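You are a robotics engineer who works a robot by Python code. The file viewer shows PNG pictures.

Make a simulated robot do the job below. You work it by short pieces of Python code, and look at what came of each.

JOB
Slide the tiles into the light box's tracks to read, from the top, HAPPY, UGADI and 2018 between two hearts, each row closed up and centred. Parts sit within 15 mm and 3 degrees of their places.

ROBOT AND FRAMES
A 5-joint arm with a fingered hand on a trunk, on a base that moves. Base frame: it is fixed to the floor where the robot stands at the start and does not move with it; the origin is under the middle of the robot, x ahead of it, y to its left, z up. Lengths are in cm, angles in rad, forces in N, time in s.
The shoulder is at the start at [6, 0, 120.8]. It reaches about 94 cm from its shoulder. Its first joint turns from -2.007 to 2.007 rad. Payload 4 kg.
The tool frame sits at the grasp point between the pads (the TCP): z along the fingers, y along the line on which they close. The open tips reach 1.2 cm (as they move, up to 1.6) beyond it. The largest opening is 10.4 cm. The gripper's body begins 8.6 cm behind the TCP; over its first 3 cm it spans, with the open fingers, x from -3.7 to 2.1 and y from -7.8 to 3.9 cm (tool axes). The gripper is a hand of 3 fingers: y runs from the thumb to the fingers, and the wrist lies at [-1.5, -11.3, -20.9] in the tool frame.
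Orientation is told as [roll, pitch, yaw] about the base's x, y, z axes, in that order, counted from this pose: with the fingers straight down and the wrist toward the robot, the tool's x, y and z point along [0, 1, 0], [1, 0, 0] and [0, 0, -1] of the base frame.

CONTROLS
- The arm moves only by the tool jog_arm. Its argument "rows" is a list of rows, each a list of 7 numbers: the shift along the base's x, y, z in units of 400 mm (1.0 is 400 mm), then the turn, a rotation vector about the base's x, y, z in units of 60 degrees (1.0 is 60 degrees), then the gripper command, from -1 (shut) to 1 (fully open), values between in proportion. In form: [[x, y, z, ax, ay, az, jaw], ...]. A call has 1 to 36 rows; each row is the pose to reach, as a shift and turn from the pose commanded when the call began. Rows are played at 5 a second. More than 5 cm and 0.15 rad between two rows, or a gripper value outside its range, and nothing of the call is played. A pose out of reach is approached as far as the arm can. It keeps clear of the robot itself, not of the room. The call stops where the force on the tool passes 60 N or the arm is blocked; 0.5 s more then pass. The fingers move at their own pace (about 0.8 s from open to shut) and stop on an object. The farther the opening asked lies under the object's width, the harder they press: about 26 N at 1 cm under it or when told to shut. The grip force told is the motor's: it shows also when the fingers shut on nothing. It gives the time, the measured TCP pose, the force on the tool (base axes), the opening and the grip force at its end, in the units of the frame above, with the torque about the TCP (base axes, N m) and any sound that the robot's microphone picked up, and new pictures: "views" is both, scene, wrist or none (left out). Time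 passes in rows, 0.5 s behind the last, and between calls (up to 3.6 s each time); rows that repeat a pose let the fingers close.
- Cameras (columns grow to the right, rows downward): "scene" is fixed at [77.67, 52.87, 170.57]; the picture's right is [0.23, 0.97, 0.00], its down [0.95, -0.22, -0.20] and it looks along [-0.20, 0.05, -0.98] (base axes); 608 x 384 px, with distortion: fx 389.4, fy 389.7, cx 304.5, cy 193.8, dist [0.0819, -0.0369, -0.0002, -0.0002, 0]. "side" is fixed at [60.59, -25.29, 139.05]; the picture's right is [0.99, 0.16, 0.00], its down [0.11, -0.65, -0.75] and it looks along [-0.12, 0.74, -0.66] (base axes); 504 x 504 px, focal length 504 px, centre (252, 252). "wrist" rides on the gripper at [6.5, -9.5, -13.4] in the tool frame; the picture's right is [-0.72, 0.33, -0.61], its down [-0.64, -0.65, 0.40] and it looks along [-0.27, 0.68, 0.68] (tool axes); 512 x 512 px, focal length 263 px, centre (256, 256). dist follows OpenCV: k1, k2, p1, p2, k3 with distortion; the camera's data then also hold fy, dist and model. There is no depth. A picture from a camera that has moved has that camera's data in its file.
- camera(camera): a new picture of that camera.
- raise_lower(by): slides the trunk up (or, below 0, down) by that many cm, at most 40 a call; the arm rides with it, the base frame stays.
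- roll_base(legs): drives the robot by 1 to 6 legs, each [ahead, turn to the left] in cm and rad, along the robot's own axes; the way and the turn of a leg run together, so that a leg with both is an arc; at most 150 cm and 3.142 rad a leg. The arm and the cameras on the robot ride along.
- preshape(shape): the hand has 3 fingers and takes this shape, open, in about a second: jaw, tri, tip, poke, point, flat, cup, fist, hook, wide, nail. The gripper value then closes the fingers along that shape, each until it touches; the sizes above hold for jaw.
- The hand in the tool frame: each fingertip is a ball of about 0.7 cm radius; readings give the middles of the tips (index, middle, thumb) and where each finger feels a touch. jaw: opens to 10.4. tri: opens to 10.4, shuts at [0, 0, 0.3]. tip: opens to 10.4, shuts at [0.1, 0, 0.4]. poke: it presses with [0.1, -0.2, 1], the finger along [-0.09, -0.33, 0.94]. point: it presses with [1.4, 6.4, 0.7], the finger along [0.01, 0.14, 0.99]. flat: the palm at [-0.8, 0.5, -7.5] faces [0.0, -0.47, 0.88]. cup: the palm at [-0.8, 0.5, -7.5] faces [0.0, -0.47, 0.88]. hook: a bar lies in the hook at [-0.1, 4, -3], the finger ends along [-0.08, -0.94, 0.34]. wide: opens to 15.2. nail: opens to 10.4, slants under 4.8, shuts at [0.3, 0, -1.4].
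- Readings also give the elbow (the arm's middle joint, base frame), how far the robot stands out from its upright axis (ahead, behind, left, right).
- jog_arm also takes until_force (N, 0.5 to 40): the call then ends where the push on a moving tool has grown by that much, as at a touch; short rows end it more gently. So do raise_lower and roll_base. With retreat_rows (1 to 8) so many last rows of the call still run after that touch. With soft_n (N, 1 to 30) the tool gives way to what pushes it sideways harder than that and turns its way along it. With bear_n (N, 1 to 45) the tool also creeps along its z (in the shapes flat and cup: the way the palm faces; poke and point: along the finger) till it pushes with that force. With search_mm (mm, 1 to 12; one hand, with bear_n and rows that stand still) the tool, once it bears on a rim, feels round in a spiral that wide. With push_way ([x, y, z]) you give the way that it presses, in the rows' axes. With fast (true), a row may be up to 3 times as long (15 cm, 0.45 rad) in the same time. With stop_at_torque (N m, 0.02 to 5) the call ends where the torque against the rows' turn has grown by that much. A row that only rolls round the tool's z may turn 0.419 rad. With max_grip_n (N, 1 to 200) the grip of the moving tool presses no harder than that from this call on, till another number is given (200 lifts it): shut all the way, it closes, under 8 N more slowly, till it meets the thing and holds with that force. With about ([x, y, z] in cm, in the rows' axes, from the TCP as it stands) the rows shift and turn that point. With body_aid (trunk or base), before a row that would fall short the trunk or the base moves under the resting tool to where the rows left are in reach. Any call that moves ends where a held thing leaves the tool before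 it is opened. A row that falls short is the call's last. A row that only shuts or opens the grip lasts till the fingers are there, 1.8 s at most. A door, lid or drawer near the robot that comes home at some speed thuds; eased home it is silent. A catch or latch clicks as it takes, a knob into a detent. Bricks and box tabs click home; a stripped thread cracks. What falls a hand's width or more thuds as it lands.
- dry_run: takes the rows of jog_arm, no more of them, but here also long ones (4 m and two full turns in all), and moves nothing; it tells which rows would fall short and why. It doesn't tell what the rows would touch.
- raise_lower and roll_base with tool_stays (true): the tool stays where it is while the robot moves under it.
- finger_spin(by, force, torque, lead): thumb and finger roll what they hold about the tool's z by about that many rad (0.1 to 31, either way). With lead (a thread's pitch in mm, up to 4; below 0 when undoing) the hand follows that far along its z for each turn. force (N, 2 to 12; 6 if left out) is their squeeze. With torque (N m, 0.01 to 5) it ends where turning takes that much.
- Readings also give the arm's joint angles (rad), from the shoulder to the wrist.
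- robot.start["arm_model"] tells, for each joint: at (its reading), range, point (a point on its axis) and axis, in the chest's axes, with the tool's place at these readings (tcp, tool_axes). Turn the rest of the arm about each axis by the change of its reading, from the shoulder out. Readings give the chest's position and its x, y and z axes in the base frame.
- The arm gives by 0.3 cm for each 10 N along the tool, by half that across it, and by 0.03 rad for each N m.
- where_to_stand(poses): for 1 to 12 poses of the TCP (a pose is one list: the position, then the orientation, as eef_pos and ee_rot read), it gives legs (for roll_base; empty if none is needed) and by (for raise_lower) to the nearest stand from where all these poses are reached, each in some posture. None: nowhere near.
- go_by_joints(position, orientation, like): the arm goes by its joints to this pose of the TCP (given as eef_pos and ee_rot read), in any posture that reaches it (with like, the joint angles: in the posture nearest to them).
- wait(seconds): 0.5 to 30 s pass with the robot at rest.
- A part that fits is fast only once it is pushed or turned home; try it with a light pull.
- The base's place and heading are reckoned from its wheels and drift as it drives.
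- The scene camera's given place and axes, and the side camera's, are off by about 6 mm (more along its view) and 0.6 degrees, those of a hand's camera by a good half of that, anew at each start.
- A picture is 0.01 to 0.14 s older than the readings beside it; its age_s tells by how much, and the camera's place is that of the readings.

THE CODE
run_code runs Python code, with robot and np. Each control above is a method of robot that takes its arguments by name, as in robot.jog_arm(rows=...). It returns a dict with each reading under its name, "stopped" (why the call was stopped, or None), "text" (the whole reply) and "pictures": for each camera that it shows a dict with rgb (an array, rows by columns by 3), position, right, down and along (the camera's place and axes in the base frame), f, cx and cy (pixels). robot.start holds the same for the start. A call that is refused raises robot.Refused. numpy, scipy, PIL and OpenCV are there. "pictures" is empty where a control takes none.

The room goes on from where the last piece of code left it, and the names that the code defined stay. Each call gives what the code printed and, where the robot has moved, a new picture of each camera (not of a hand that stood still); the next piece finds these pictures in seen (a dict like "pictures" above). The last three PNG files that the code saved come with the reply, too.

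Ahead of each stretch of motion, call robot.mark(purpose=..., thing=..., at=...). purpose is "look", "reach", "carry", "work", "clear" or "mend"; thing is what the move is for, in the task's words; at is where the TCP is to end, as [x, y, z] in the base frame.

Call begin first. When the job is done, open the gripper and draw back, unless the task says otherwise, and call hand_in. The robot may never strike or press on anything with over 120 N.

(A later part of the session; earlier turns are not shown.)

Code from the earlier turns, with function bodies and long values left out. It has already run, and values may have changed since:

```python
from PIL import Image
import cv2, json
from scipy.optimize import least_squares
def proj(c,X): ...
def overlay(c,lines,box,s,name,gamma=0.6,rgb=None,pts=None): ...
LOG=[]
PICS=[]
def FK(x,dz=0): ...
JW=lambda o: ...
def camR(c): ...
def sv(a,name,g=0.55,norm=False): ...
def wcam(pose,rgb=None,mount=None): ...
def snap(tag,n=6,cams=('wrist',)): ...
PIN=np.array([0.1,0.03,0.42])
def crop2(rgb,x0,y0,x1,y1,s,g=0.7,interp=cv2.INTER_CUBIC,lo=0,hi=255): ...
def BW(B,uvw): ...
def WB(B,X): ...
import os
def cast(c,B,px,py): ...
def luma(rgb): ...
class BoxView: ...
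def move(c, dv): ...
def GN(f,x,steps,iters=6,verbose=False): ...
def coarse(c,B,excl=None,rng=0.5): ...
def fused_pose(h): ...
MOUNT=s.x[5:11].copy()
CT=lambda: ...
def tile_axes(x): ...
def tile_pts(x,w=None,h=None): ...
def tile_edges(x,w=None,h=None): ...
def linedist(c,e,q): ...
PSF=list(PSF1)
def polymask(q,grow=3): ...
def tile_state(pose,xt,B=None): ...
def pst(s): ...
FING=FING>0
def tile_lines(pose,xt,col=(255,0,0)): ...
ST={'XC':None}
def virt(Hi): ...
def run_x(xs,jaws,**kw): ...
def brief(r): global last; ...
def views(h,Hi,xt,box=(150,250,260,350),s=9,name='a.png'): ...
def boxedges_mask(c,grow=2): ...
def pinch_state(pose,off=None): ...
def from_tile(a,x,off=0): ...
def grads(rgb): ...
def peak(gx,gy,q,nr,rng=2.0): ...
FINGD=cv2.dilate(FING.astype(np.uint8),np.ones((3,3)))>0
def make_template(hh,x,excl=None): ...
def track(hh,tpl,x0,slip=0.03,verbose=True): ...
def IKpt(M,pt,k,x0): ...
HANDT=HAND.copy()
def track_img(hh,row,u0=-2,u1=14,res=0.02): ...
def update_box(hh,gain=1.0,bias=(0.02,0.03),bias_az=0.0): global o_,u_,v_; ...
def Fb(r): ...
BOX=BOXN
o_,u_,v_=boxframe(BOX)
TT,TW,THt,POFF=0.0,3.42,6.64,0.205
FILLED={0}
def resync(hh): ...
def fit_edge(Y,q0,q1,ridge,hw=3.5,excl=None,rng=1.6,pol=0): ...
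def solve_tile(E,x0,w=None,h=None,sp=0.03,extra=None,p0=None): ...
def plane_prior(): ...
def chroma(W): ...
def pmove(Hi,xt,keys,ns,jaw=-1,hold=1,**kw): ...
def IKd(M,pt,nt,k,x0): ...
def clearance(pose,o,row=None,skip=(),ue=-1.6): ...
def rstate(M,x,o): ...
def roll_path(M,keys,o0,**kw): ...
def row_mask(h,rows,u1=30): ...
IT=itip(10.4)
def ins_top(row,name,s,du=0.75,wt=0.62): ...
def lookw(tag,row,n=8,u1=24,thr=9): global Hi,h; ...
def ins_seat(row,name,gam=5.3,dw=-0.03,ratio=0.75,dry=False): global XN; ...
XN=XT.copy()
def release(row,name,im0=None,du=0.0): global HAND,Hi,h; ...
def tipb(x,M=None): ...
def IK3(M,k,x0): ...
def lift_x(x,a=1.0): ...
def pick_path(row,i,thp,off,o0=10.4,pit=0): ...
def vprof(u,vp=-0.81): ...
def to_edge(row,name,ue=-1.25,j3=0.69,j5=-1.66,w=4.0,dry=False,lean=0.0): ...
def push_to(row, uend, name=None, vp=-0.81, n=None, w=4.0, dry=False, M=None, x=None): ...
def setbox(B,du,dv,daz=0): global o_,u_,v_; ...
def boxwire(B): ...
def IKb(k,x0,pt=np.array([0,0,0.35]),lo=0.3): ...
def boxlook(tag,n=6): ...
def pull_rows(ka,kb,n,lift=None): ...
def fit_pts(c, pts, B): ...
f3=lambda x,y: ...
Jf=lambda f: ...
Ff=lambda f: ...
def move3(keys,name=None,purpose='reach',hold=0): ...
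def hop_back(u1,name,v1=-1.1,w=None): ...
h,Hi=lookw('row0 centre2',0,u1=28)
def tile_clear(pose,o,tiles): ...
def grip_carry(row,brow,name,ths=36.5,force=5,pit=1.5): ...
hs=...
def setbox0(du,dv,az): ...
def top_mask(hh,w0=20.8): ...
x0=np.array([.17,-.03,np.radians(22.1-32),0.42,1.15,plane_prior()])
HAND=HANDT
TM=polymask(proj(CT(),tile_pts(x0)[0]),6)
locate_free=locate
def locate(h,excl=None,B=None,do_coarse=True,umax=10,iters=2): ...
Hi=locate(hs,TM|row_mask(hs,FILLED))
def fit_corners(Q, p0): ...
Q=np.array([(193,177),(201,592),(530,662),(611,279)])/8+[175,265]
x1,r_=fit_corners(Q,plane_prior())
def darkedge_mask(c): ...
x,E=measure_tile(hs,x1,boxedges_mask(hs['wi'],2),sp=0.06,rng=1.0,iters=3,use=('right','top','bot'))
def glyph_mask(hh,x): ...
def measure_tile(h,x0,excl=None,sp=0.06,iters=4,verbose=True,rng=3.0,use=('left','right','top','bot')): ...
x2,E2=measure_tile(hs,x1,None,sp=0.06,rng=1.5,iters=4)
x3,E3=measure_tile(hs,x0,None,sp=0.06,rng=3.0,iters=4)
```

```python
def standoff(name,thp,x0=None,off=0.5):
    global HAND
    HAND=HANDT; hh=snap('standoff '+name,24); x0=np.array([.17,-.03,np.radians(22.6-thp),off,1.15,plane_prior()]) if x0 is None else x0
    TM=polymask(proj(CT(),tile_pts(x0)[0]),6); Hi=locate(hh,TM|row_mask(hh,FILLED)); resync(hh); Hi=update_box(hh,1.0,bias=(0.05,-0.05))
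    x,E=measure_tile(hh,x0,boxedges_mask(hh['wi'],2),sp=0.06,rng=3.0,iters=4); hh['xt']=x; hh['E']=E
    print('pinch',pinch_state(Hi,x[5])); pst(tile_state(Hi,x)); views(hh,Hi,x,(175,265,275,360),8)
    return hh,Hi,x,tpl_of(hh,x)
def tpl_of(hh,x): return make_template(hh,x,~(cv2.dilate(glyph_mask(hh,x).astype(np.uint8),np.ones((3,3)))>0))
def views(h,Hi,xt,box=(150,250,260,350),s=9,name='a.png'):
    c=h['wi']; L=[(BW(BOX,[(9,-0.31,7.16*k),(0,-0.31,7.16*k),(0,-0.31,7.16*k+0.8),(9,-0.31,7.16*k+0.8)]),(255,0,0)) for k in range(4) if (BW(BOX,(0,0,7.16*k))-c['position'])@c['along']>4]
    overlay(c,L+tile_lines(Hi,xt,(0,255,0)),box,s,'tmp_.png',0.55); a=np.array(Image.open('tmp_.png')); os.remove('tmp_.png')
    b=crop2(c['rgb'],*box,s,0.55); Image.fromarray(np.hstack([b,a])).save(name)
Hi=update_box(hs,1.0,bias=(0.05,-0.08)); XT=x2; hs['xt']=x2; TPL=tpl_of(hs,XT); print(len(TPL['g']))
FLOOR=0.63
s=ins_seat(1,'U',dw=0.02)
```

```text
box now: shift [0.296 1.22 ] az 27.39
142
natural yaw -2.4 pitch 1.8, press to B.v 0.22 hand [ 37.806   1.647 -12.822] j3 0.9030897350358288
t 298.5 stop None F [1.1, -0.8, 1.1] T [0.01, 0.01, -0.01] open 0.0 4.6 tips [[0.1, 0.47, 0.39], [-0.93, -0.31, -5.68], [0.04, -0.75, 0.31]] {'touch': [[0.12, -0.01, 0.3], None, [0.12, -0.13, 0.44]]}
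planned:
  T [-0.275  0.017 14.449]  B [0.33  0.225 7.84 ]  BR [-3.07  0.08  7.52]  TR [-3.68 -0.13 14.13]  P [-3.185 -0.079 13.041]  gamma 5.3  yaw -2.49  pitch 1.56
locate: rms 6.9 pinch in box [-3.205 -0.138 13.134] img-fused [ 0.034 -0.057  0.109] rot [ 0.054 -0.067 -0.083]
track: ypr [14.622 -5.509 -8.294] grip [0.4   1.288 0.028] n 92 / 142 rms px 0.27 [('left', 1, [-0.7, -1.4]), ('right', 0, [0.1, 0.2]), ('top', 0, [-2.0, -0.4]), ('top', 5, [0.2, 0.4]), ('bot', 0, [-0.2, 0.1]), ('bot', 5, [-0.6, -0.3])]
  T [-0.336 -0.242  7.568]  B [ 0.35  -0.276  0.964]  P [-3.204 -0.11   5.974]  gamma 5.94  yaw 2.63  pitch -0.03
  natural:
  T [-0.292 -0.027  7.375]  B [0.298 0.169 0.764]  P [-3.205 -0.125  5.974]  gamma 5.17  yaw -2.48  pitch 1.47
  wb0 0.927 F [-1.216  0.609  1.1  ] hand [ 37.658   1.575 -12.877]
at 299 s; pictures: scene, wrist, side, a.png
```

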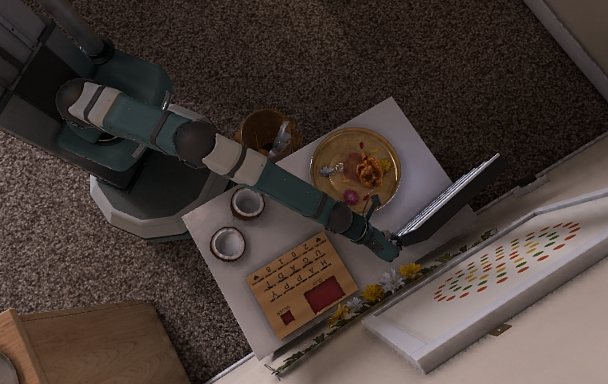

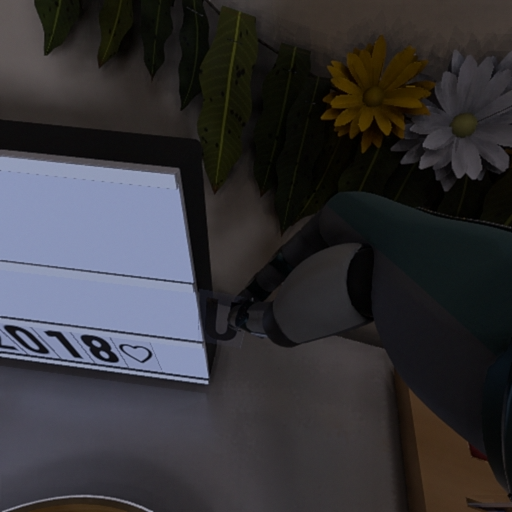

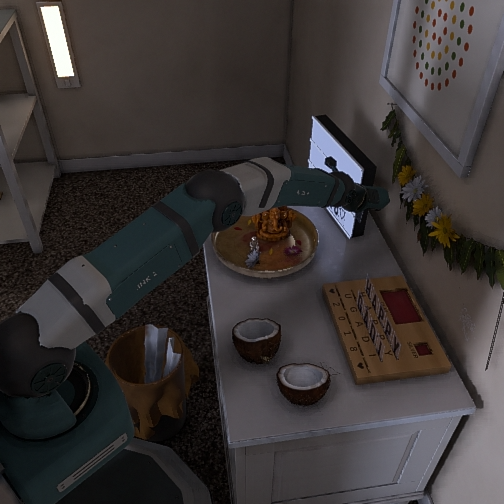

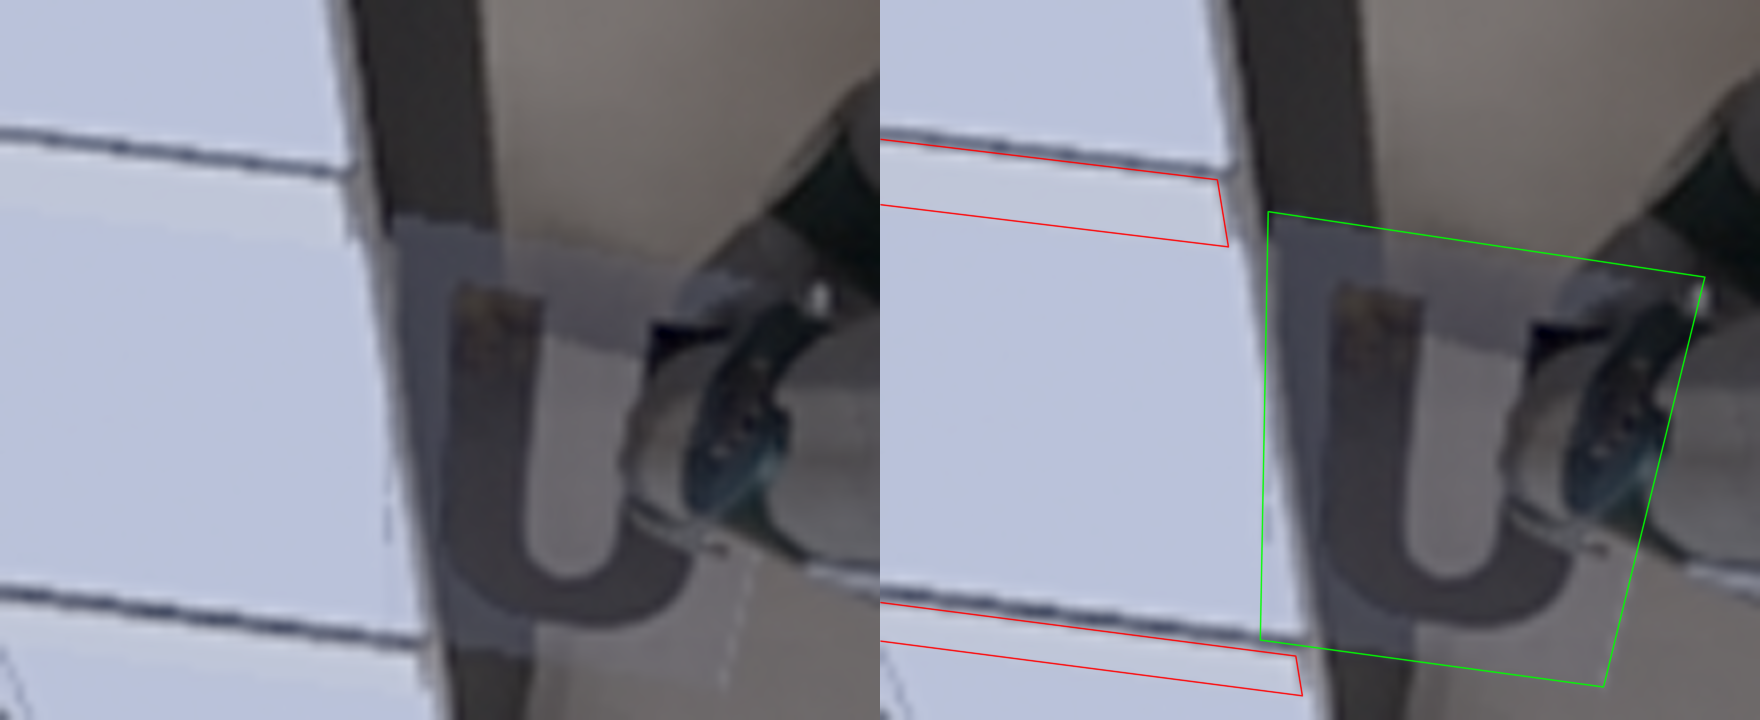

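```python
for xi in (XN,np.r_[XN[0]+0.04,XN[1]-0.03,XN[2:]]):
    for sl in (0.03,0.008):
        xx=track(h,TPL,xi,slip=sl); pst(tile_state(Hi,xx))
gy,gx=np.mgrid[:512,:512]; lab=cast(h['wi'],BOX,gx.ravel()+.5,gy.ravel()+.5).reshape(512,512)
W_=h['w']['rgb']; ex=np.zeros((512,512),bool)
Image.fromarray(np.hstack([crop2(hh['w']['rgb'],190,278,262,356,12,0.5) for hh in (hs,h)])).save('a.png')
Image.fromarray(np.hstack([cv2.resize(np.clip((chroma(hh['w']['rgb'])[278:356,190:262]+30)*3,0,255).astype(np.uint8),None,fx=12,fy=12,interpolation=cv2.INTER_CUBIC) for hh in (hs,h)])).save('b.png')
print(LOG[-1])
```

```text
track: ypr [14.622 -5.509 -8.294] grip [0.4   1.288 0.028] n 92 / 142 rms px 0.27 [('left', 1, [-0.7, -1.4]), ('right', 0, [0.1, 0.2]), ('top', 0, [-2.0, -0.4]), ('top', 5, [0.2, 0.4]), ('bot', 0, [-0.2, 0.1]), ('bot', 5, [-0.6, -0.3])]
  T [-0.336 -0.242 14.728]  B [ 0.35  -0.276  8.124]  BR [-3.05 -0.12  7.77]  TR [-3.73 -0.08 14.37]  P [-3.204 -0.11  13.134]  gamma 5.94  yaw 2.63  pitch -0.03
track: ypr [14.401 -5.722 -8.488] grip [0.388 1.139 0.125] n 92 / 142 rms px 0.29 [('left', 1, [-0.4, -0.6]), ('right', 0, [-0.1, 0.1]), ('top', 0, [-2.2, -0.5]), ('top', 5, [-0.0, 0.2]), ('bot', 0, [-0.3, 0.1]), ('bot', 5, [-0.7, -0.4])]
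  T [-0.3   -0.131 14.571]  B [ 0.366 -0.193  7.965]  BR [-3.03 -0.05  7.62]  TR [-3.7   0.01 14.23]  P [-3.199 -0.012 13.133]  gamma 5.77  yaw 2.44  pitch -0.29
track: ypr [14.622 -5.509 -8.294] grip [0.4   1.288 0.028] n 92 / 142 rms px 0.27 [('left', 1, [-0.7, -1.4]), ('right', 0, [0.1, 0.2]), ('top', 0, [-2.0, -0.4]), ('top', 5, [0.2, 0.4]), ('bot', 0, [-0.2, 0.1]), ('bot', 5, [-0.6, -0.3])]
  T [-0.336 -0.242 14.728]  B [ 0.35  -0.276  8.124]  BR [-3.05 -0.12  7.77]  TR [-3.73 -0.08 14.37]  P [-3.204 -0.11  13.134]  gamma 5.94  yaw 2.63  pitch -0.03
track: ypr [14.401 -5.722 -8.488] grip [0.388 1.139 0.125] n 92 / 142 rms px 0.29 [('left', 1, [-0.4, -0.6]), ('right', 0, [-0.1, 0.1]), ('top', 0, [-2.2, -0.5]), ('top', 5, [-0.0, 0.2]), ('bot', 0, [-0.3, 0.1]), ('bot', 5, [-0.7, -0.4])]
  T [-0.3   -0.131 14.571]  B [ 0.366 -0.193  7.965]  BR [-3.03 -0.05  7.62]  TR [-3.7   0.01 14.23]  P [-3.199 -0.012 13.133]  gamma 5.77  yaw 2.44  pitch -0.29
{'stopped': None, 'text': "time: 298.5\neef_pos: [72.52, 80.95, 63.89]\nee_rot: [0.657, -0.027, 0.256]\nforce: [1.1, -0.8, 1.1]\ntorque: [0.01, 0.01, -0.01]\nopening: 0.0\nfinger_force: 4.6\nshape: tip\nfingertips: [[0.1, 0.47, 0.39], [-0.93, -0.31, -5.68], [0.04, -0.75, 0.31]]\ntouch: [[0.12, -0.01, 0.3], -, [0.12, -0.13, 0.44]]\njoint angles: [0.024, 1.183, 0.0, 0.869, 0.0, 0.183, 0.887]\nelbow: [44.6, 37.84, 92.78]\njoints allow a turn about the tool's z of: [0.0, 0.0]\ntrunk travel left (down, up): [-34.1, 64.9]\nrobot x, y, heading: [21.04, 7.34, 0.948]\nstands out: [91.7, 28.6, 32.6, 32.6]\nchest position: [21.34, 6.99, 83.18]\nchest axes: [[0.5847, 0.8112, 0.0001], [-0.8112, 0.5847, 0.0], [-0.0001, -0.0001, 1.0]]", 'time': 298.5, 'eef_pos': [72.52, 80.95, 63.89], 'ee_rot': [0.657, -0.027, 0.256], 'force': [1.1, -0.8, 1.1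], 'torque': [0.01, 0.01, -0.01], 'opening': 0.0, 'finger_force': 4.6, 'shape': 'tip', 'fingertips': [[0.1, 0.47, 0.39], [-0.93, -0.31, -5.68], [0.04, -0.75, 0.31]], 'touch': [[0.12, -0.01, 0.3], None, [0.12, -0.13, 0.44]], 'joint angles': [0.024, 1.183, 0.0, 0.869, 0.0, 0.183, 0.887], 'elbow': [44.6, 37.84, 92.78], "joints allow a turn about the tool's z of": [0.0, 0.0], 'trunk travel left (down, up)': [-34.1, 64.9], 'robot x, y, heading': [21.04, 7.34, 0.948], 'stands out': [91.7, 28.6, 32.6, 32.6], 'chest position': [21.34, 6.99, 83.18], 'chest axes': [[0.5847, 0.8112, 0.0001], [-0.8112, 0.5847, 0.0], [-0.0001, -0.0001, 1.0]]}
at 299 s; pictures: a.png, b.png
```

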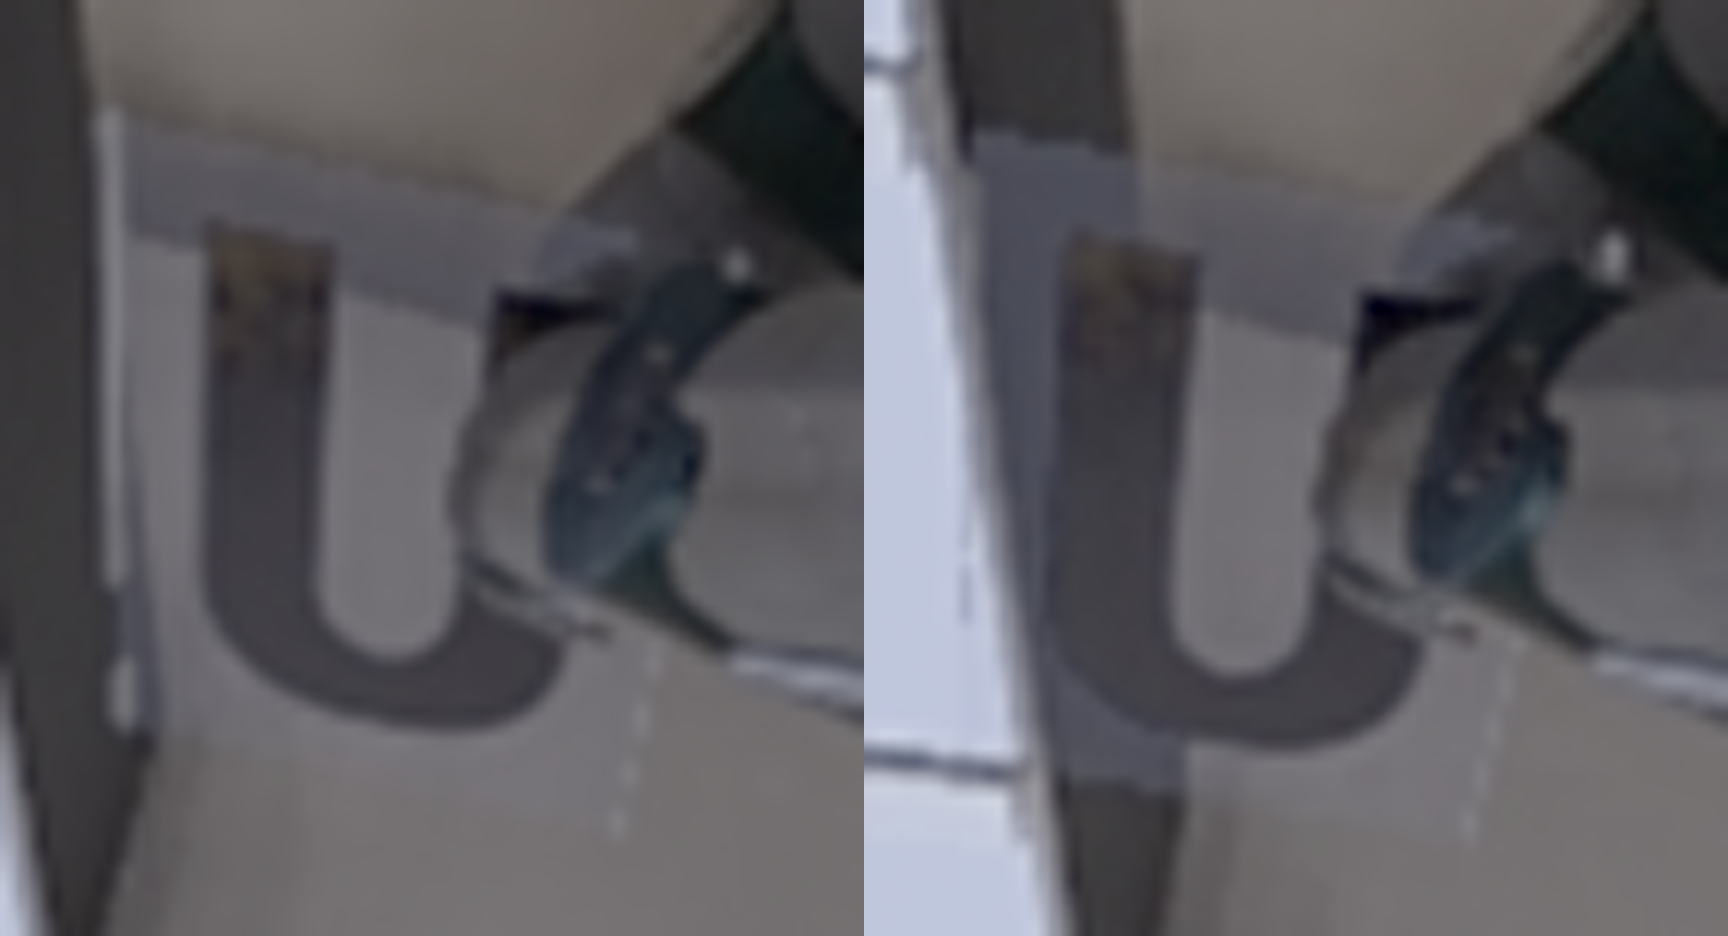

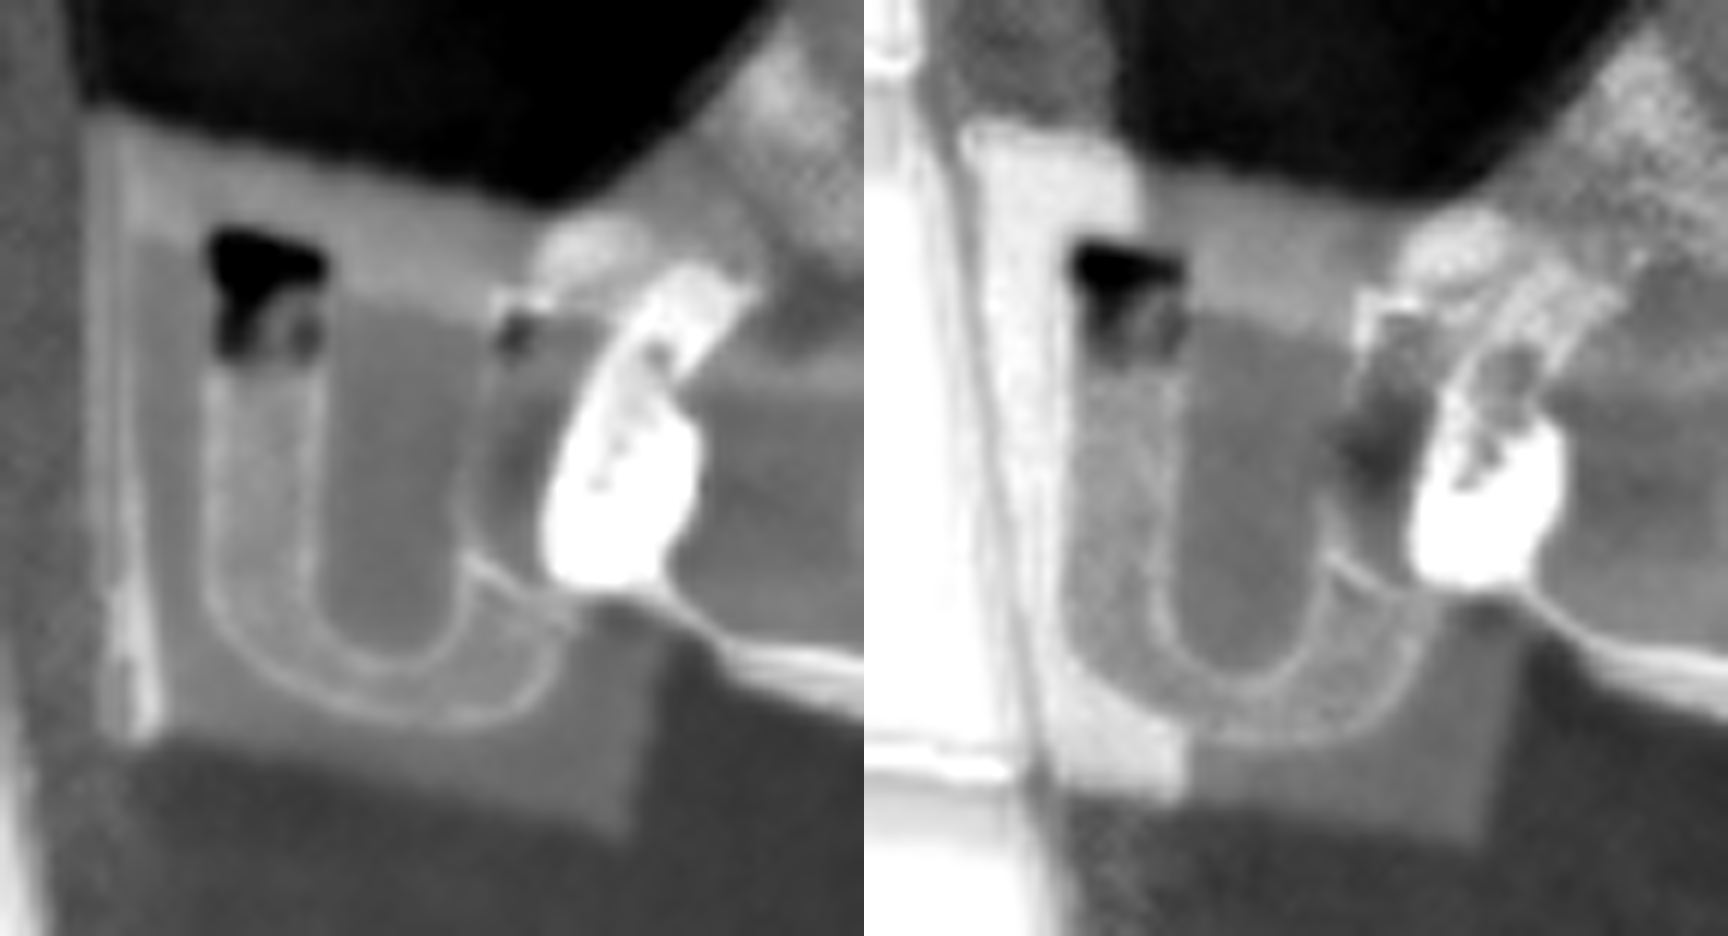

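```python
def track(hh,tpl,x0,slip=0.02,verbose=True,sp=0.015):
    c=hh.get('wi'); W=hh['w']['rgb']; Cc=chroma(W); gx,gy=grads(W); x=np.array(x0)
    yy,xx=np.mgrid[240:380,150:300]; lab=np.zeros((512,512),np.uint8); lab[240:380,150:300]=cast(c,BOX,xx.ravel()+.5,yy.ravel()+.5).reshape(yy.shape); lab[lab==6]=0; lab[lab==2]=1
    k5=np.ones((3,3)); edge=cv2.dilate(lab,k5)!=cv2.erode(lab,k5); edge5=cv2.dilate(edge.astype(np.uint8),k5)>0
    rob=lambda r:r/(1+r*r)**.25
    for it,rng in enumerate((2.5,1.5,1.0,1.0)):
        q=from_tile(tpl['a'],x); t_=from_tile(tpl['b'],x)-q; t_/=np.linalg.norm(t_,axis=1)[:,None]; nr=np.stack([t_[:,1],-t_[:,0]],1)
        off,g=peak(gx,gy,q,nr,rng); qi=q.astype(int); ok=(g>0.35*tpl['g'])&~edge5[qi[:,1],qi[:,0]]&~FINGD[qi[:,1],qi[:,0]]; qo=q+off[:,None]*nr
        EE=[]
        if it>0:
          for k,e in tile_edges(x).items():
            a,b=proj(CT(),e); rd=k in('left','right'); m=(1.2 if rd else 2.5)/np.hypot(*(b-a))
            for L_ in (0,1,5):
                if L_==1 and not rd: continue
                o=fit_edge(Cc if (not rd and L_==0) else W,a+(b-a)*m,b+(a-b)*m,rd,2.6 if rd else 3.2,FING|(edge5 if not rd else edge)|(lab!=L_),1.2 if it==1 else 0.8)
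                if o is not None and o[1]<0.5 and np.hypot(*(o[0][0]-o[0][1]))>3 : EE.append((k,L_,o))
        def f(x):
            r=((from_tile(tpl['a'],x)-qo)*nr).sum(1)[ok]/0.6; ed=tile_edges(x)
            return np.r_[rob(r),rob(np.array([linedist(CT(),ed[k],qq)/np.hypot(o[1],0.2 if L_==0 else 0.3) for k,L_,o in EE for qq in o[0]])),(x[3:5]-tpl['x'][3:5])/slip,(x[5]-tpl['x'][5])/sp]
        s=least_squares(f,x); x=s.x
    if verbose: print('track: ypr',np.degrees(x[:3]),'grip',x[3:],'n',ok.sum(),'/',len(ok),'rms px %.2f'%(0.6*np.sqrt(np.mean(s.fun[:ok.sum()]**2))),[(k,L_,np.round([linedist(CT(),tile_edges(x)[k],qq) for qq in o[0]],1).tolist()) for k,L_,o in EE])
    return x
def depth_fix(hh,xt,vB=-0.03):
    # slide the hand along the ray to corner B till B lies on the panel
    p,R=hh['img']; Bw=p+R@tile_pts(xt)[0][1]; d=Bw-hh['wi']['position']; d/=np.linalg.norm(d); t=(vB-WB(BOX,Bw)[1])/(d@v_); return p+t*d,R,t
XT=track(h,TPL,XT); pst(tile_state(Hi,XT)); p_,R__,t_=depth_fix(h,XT); print('ray shift',t_); pst(tile_state((p_,R__),XT)); print(WB(BOX,p_+R__@PIN)-WB(BOX,fused_pose(h)[0]+fused_pose(h)[1]@PIN))
views(h,Hi,XT,(180,275,262,356),11)
```

```text
track: ypr [12.747 -4.713 -8.385] grip [0.389 1.143 0.017] n 86 / 142 rms px 0.21 [('left', 1, [-0.6, -1.2]), ('right', 0, [-0.1, -0.1]), ('top', 0, [-0.1, 0.2]), ('top', 5, [-0.4, -0.3]), ('bot', 0, [-0.1, -0.1]), ('bot', 5, [-0.1, -0.2])]
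  T [-0.311 -0.16  14.589]  B [ 0.386 -0.135  7.986]  BR [-3.01 -0.1   7.63]  TR [-3.71 -0.12 14.23]  P [-3.205 -0.121 13.134]  gamma 6.03  yaw 0.67  pitch 0.28
ray shift 0.23062981665529764
  T [-0.263 -0.055 14.39 ]  B [ 0.434 -0.03   7.786]  BR [-2.97  0.01  7.43]  TR [-3.66 -0.01 14.03]  P [-3.157 -0.015 12.935]  gamma 6.03  yaw 0.67  pitch 0.28
[ 0.082  0.049 -0.091]
at 299 s; pictures: a.png
```

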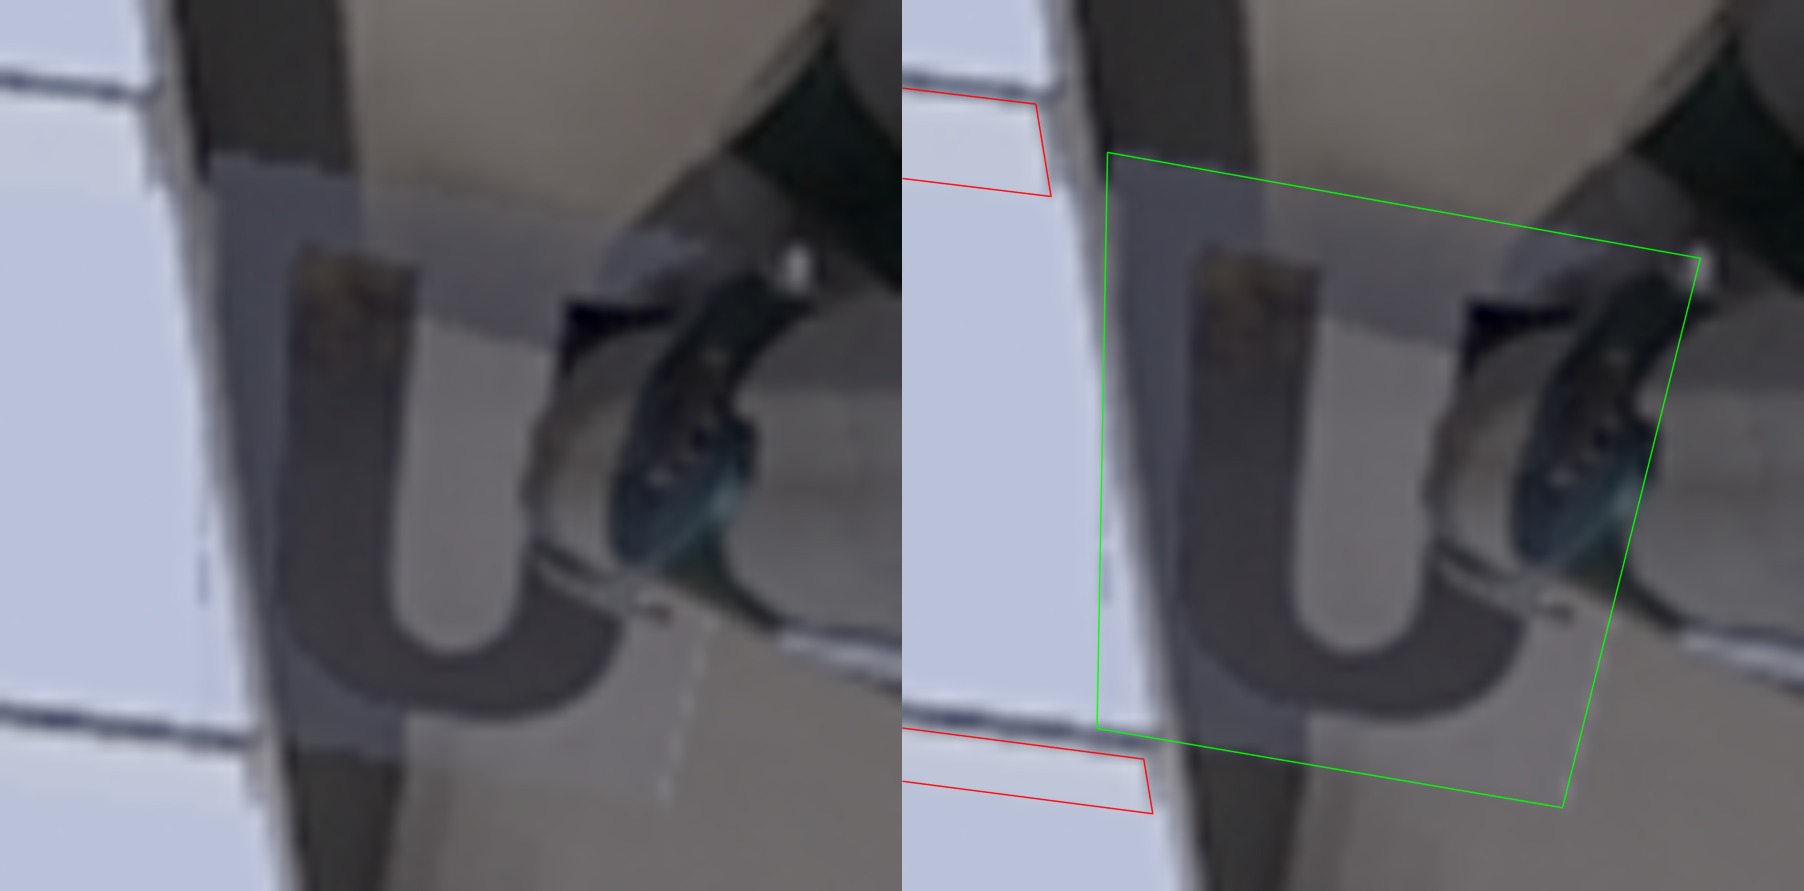

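```python
locate_t=locate; RAYS={0:0.0,1:0.22,2:0.22}; CUR={'row':1}
def locate(h,excl=None,**kw):
    p,R=locate_t(h,excl,**kw); d=BW(BOX,(0,0,7.16*CUR['row']+1.5))-h['wi']['position']; d/=np.linalg.norm(d); p=p+RAYS[CUR['row']]*d; h['img']=(p,R); return p,R
Hi=(p_,R__); h['img']=Hi; s=tile_state(Hi,XT)
s=ins_top(1,'U',s,wt=0.66)
```

```text
t 300.0 stop None F [0.2, -1.3, 3.1] T [0.02, 0.02, 0.0] open 0.0 5.1 tips [[0.1, 0.47, 0.39], [-0.93, -0.31, -5.68], [0.04, -0.75, 0.31]] {'touch': [[0.13, 0.06, 0.26], None, [0.17, -0.09, 0.48]]}
planned P: [ -2.407  -0.019  13.061  37.658   1.575 -12.415]
locate: rms 6.7 pinch in box [-2.458 -0.061 13.192] img-fused [ 0.06  -0.007  0.115] rot [ 0.039 -0.017 -0.075]
track: ypr [ 12.013  -4.658 -10.729] grip [0.414 1.145 0.025] n 82 / 142 rms px 0.20 [('left', 1, [0.3, 0.1]), ('right', 0, [0.0, -0.0]), ('top', 0, [0.0, -0.1]), ('top', 5, [-0.1, -0.2]), ('bot', 0, [0.0, -0.1]), ('bot', 5, [0.5, -0.1])]
  T [0.504 0.042 7.182]  B [0.938 0.069 0.556]  P [-2.421  0.069  5.842]  gamma 3.75  yaw 0.43  pitch 0.26
  natural:
  T [0.492 0.126 7.244]  B [1.084 0.33  0.633]  P [-2.422  0.056  5.842]  gamma 5.18  yaw -1.97  pitch 1.58
  wb0 0.494 F [-1.246 -0.421  3.1  ] hand [ 37.686   1.679 -12.38 ]
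at 300 s; pictures: scene, wrist, side, a.png
```

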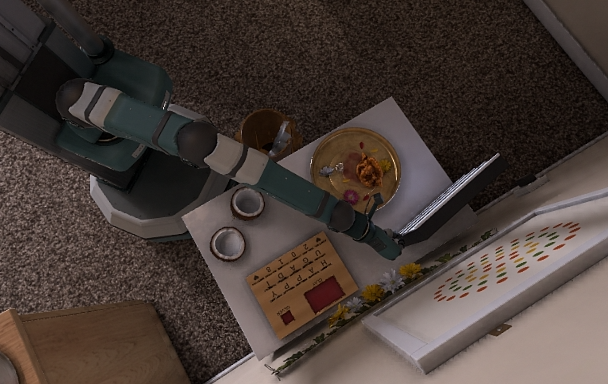

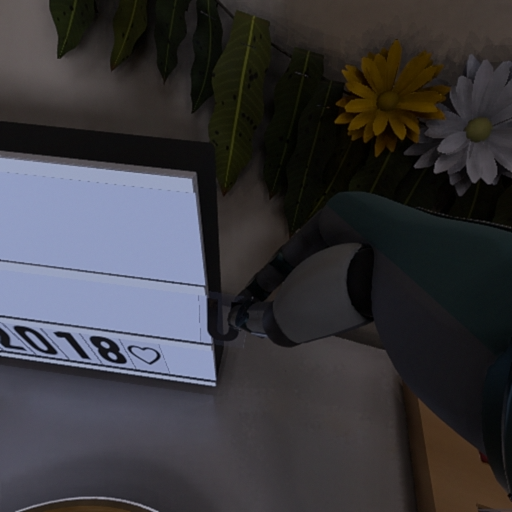

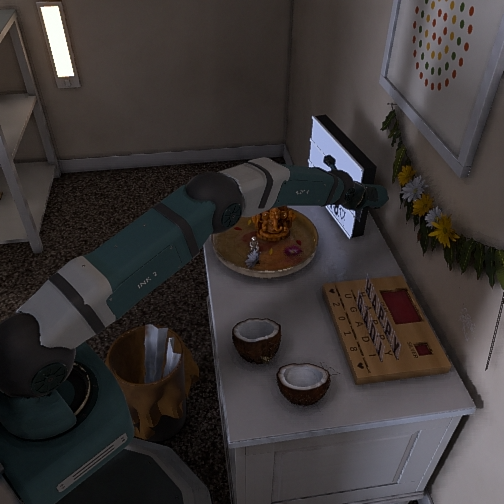

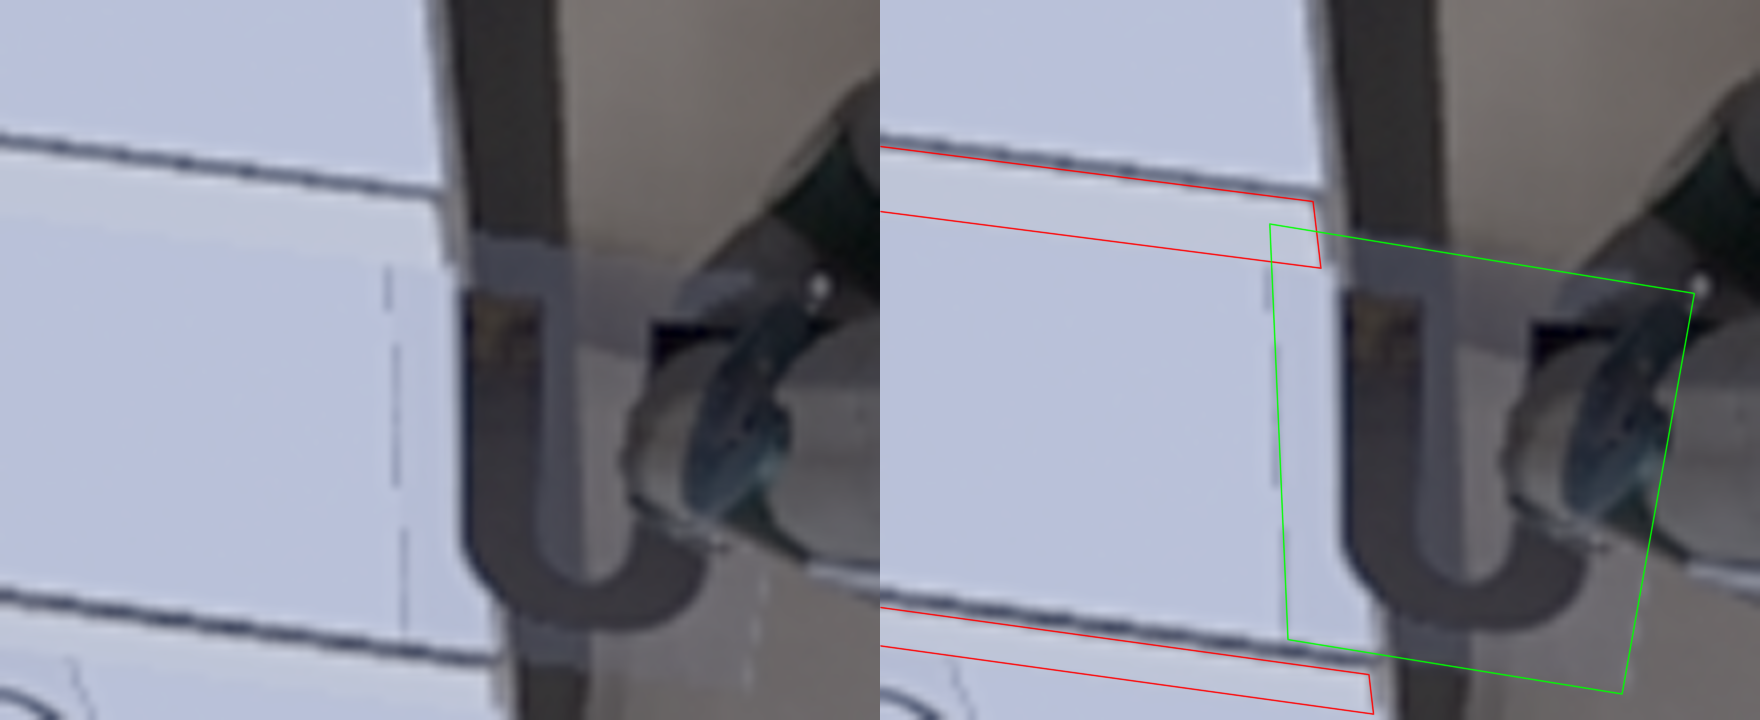

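```python
def ins_deep(row,name,pu=-0.9,gam=2.2,force=1.5,j3min=0.45,vt=-0.11,dw=0.0,pre=False):
    global h,Hi,HAND
    z=7.16*row; sn=tile_state(Hi,XN); P=sn['P']; th,pit=pinch_state(Hi)[3:5]; dg=gam-sn['gamma']; M=virt(Hi); pt=PIN+XN[5]*tile_axes(XN)[2]
    def pw(u,g): g=np.radians(g); return z+FLOOR+0.05+dw+(THt-XN[4])/np.cos(g)+u*np.tan(g)
    for p1 in pit+np.arange(0,6,0.25):
        try:
            if IKpt(M,pt,np.array([pu,vt,pw(pu,gam),th+dg,p1]),ST['XC'])[2]>j3min: break
        except AssertionError: pass
    um=(P[0]+pu)/2; print('pitch',pit,'->',p1,'raise',pw(P[0],sn['gamma'])-P[2])
    keys=[(um,vt+0.01,pw(um,sn['gamma']+dg*.5),th+dg*.5,(pit+p1)/2),(pu,vt,pw(pu,gam),th+dg,p1)]; ns=[3,3]
    if pre: keys=[(P[0]+0.08,(P[1]+vt)/2,pw(P[0]+0.08,sn['gamma']-0.3),th-0.3,pit)]+keys; ns=[1,2,3]
    pmove(Hi,XN,keys,ns,hold=0,max_grip_n=force)
    HAND=HANDT; hh=snap(name+' deep',6); Hi=locate(hh,polymask(proj(CT(),tile_pts(XT)[0]),4)|row_mask(hh,FILLED|{row})); h=hh
    print('P',pinch_state(Hi,XN[5])-[0,0,z,0,0,0],'index',WB(BOX,Hi[0]+Hi[1]@np.array(last['fingertips'][0])),'F',Fb(last)); im=track_img(hh,row,-2,10); sv(im,'b.png'); return im
for hh in PICS[-2:]:
    hc=dict(hh); locate_free(hc,polymask(proj(CT(),tile_pts(XT)[0]),4)|row_mask(hh,{0,1}))
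im0=ins_deep(1,'U',pu=-0.95,vt=-0.07,pre=True)
```

```text
locate: rms 5.8 pinch in box [-3.271 -0.259 13.31 ] img-fused [-0.032 -0.178  0.285] rot [ 0.07  -0.339 -0.11 ]
locate: rms 7.8 pinch in box [-2.503 -0.169 13.341] img-fused [ 0.016 -0.114  0.264] rot [ 0.075 -0.245 -0.113]
pitch 1.6791689209775342 -> 1.6791689209775342 raise 0.14748712679395126
t 301.5 stop None F [0.2, 0.0, 1.0] T [-0.01, 0.02, 0.01] open 0.0 1.6 tips [[0.1, 0.47, 0.39], [-0.92, -0.43, -5.08], [0.04, -0.75, 0.31]] {'touch': [[0.2, 0.02, 0.39], None, [0.1, -0.15, 0.4]]}
planned P: [-0.95  -0.07  13.314 34.71   1.679 -9.427]
locate: rms 6.7 pinch in box [-1.003 -0.166 13.429] img-fused [0.078 0.022 0.083] rot [ 0.038 -0.033 -0.107]
P [-0.985 -0.05   6.077 34.769  1.801 -9.474] index [-1.072  0.368 13.275] F [-0.092  0.178  1.   ]
at 302 s; pictures: scene, wrist, side, b.png
```

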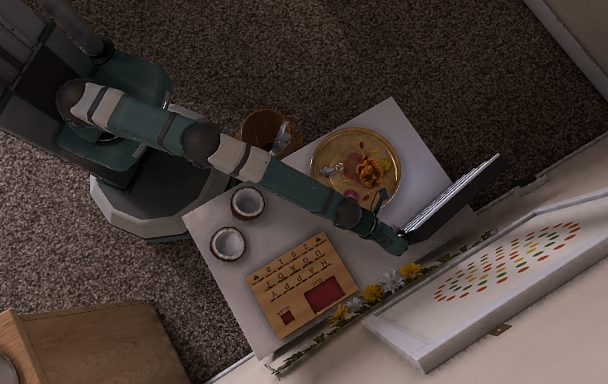

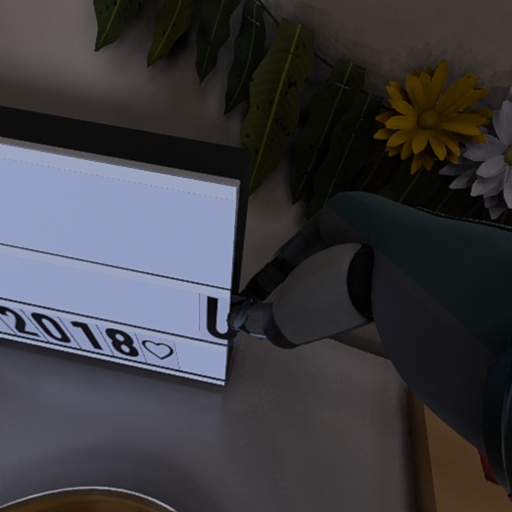

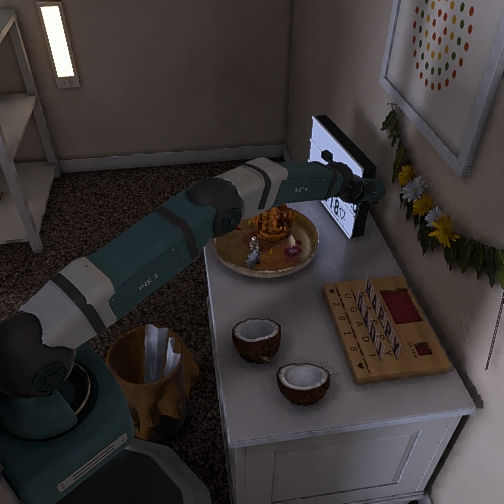

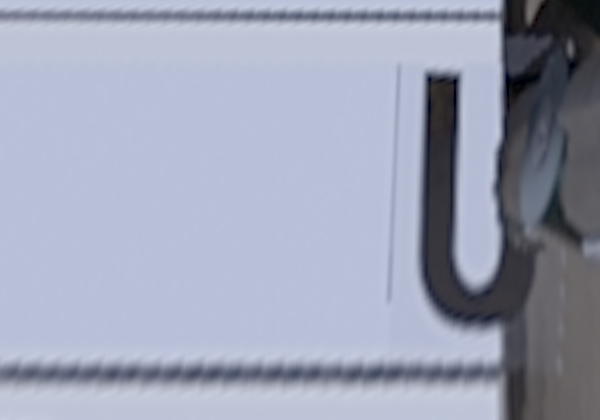

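```python
release(1,'tile U',im0,du=0.1); FILLED.add(1)
```

```text
t 303.1 stop None F [0.0, 0.2, 0.1] T [-0.03, -0.03, 0.02] open 0.58 0.0 tips [[0.12, 1.15, 0.4], [-0.87, -0.37, -4.73], [-0.08, -1.19, 0.31]] {'mean force': [-0.17, -0.25, -0.27]}
locate: rms 6.6 pinch in box [-0.858 -0.195 13.528] img-fused [ 0.031 -0.073  0.046] rot [ 0.053 -0.069 -0.13 ]
[-0.84  -0.092 13.335 34.8    1.82  -9.43 ]
at 303 s; pictures: scene, wrist, side, b.png
```

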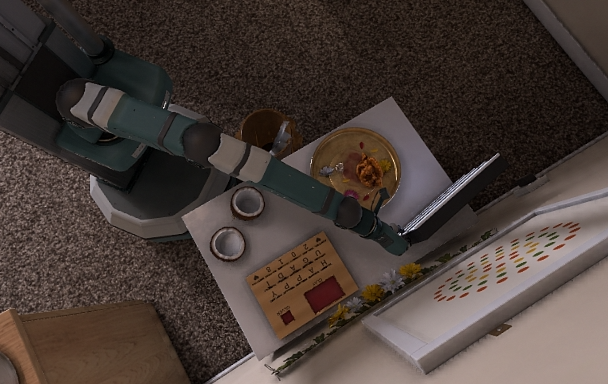

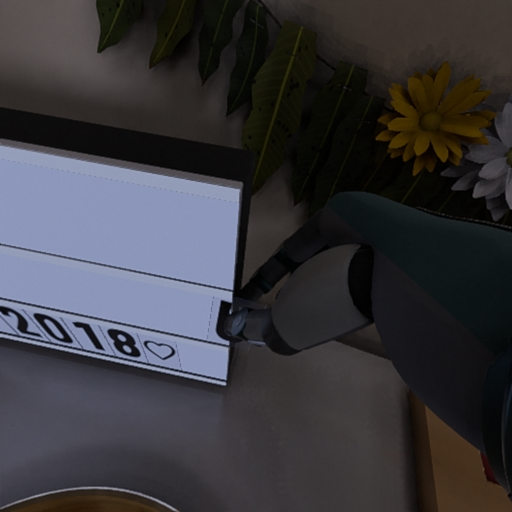

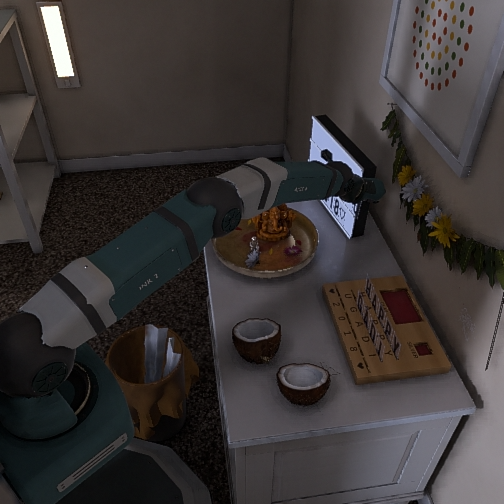

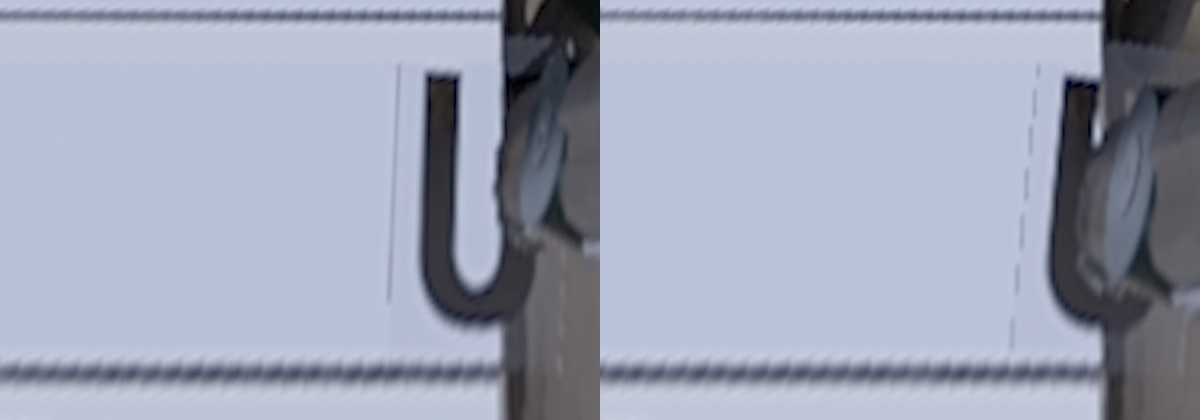

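```python
def to_index(row,name,u0=0.3,v0=-1.25,dry=False,lean=0.0,w=4.2,nt=(-0.55,-0.04,0.835)):
    M=virt(Hi); z=7.16*row; k0=rstate(M,ST['XC'],0.8); nt=np.array(nt)/np.linalg.norm(nt)
    xd,e=IKd(M,IT,nt,np.array([u0,v0,w+z]),np.array([0,1.3,0.8,0.2,-1.4])); kd=rstate(M,xd,10.4); assert e<0.01
    J=lambda f:k0[4]+(kd[4]-k0[4])*f; F_=lambda f:k0[3]+(kd[3]-k0[3])*f; a=lean
    keys=[(k0[0]-1.1-.2*a,k0[1]+0.25,k0[2]+0.7+.2*a,k0[3],J(0.02),2.2),(-3.2-.7*a,0.2,z+7.4+.3*a,F_(.1),J(.17),4.0),(-2.8-.6*a,-1.9,z+7.0+.3*a,F_(.4),J(.48),7.0),(-0.9-.1*a,-2.1,z+w+1.1,F_(.8),J(.8),10),kd]
    xs,os_=roll_path(M,keys,0.8,ramp=2,end_ramp=4)
    cl=[clearance(M(x),o_r,row,ue=-1.4-a)[0] for x,o_r in zip(xs,os_)]; oth=sorted([[c__ for c__ in clearance(M(x),o_r) if c__[1] not in('panel','lips')][0] for x,o_r in zip(xs,os_)])[0]
    print(len(xs),'rows',[c_[0] for c_ in cl],'other',oth,'end',xs[-1]); assert oth[0]>0.8 and min(c_[0] for c_ in cl[2:])>0.15
    if dry: return xs,os_
    robot.mark(purpose='reach',thing=name,at=[float(v) for v in FK(xs[-1])[0]])
    run_x(xs,[JW(o_r) for o_r in os_])
xs,os_=to_index(1,'tile U',u0=0.2,lean=0.8,dry=True); M=virt(Hi)
for uu in (0.3,3,5.3,7.5):
    x=IK3(M,np.array([uu,-0.8,11.36]),xs[-1]); print(uu,x,M(x)[1].T@v_,clearance(M(x),10.4,skip=[('panel','itip')])[:4])
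```

```text
21 rows [0.22, 0.41, 0.68, 0.84, 0.81, 0.79, 0.89, 1.06, 1.2, 1.21, 1.13, 1.06, 1.06, 1.09, 1.1, 1.07, 0.88, 0.63, 0.42, 0.31, 0.27] other (1.83, 'flower', 'body') end [-0.055  1.128  0.91   0.27  -1.631]
0.3 [-0.053  1.135  0.91   0.24  -1.631] [-0.535 -0.03   0.844] [(0.81, 'lips', 'mPIP'), (1.02, 'panel', 'mPIP'), (4.8, 'leaves', 'ttip'), (6.99, 'flower', 'ttip')]
3 [-0.08   1.16   0.91   0.134 -1.631] [-0.471 -0.026  0.882] [(0.88, 'lips', 'mPIP'), (1.11, 'panel', 'mPIP'), (5.26, 'leaves', 'ttip'), (5.88, 'ganesha', 'body')]
5.3 [-0.103  1.187  0.91   0.025 -1.631] [-0.405 -0.02   0.914] [(1.09, 'lips', 'mPIP'), (1.32, 'panel', 'mPIP'), (4.54, 'ganesha', 'body'), (5.66, 'leaves', 'ttip')]
7.5 [-0.124  1.223  0.91  -0.112 -1.631] [-0.325 -0.012  0.946] [(1.35, 'lips', 'mPIP'), (1.58, 'panel', 'mPIP'), (3.18, 'ganesha', 'body'), (6.08, 'leaves', 'ttip')]
at 303 s; pictures: none, as the robot has not moved
```

```python
to_index(1,'tile U',u0=0.15,v0=-1.3,lean=0.8); h,Hi=lookw('U idx',1)
```

```text
21 rows [0.22, 0.41, 0.68, 0.84, 0.81, 0.79, 0.89, 1.06, 1.2, 1.21, 1.13, 1.06, 1.06, 1.09, 1.1, 1.07, 0.89, 0.66, 0.46, 0.35, 0.31] other (1.83, 'flower', 'body') end [-0.055  1.125  0.915  0.268 -1.631]
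t 307.6 stop None F [0.4, 0.3, 1.2] T [0.0, 0.0, 0.01] open 9.94 0.0 tips [[0.0, 5.72, 0.29], [-0.94, -0.39, -4.74], [-0.02, -5.99, 0.11]] {}
locate_w: tip [ 0.249 -1.38  11.332] (edges only -1.44 ) img-fused [ 0.179  0.081 -0.084] dz -0.18 rot [ 0.214 -0.238 -0.295] rms 5.1 n 15
edges [(1.73, 17.2)] F [0.082 0.493 1.2  ] touch None
at 308 s; pictures: scene, wrist, side, b.png
```

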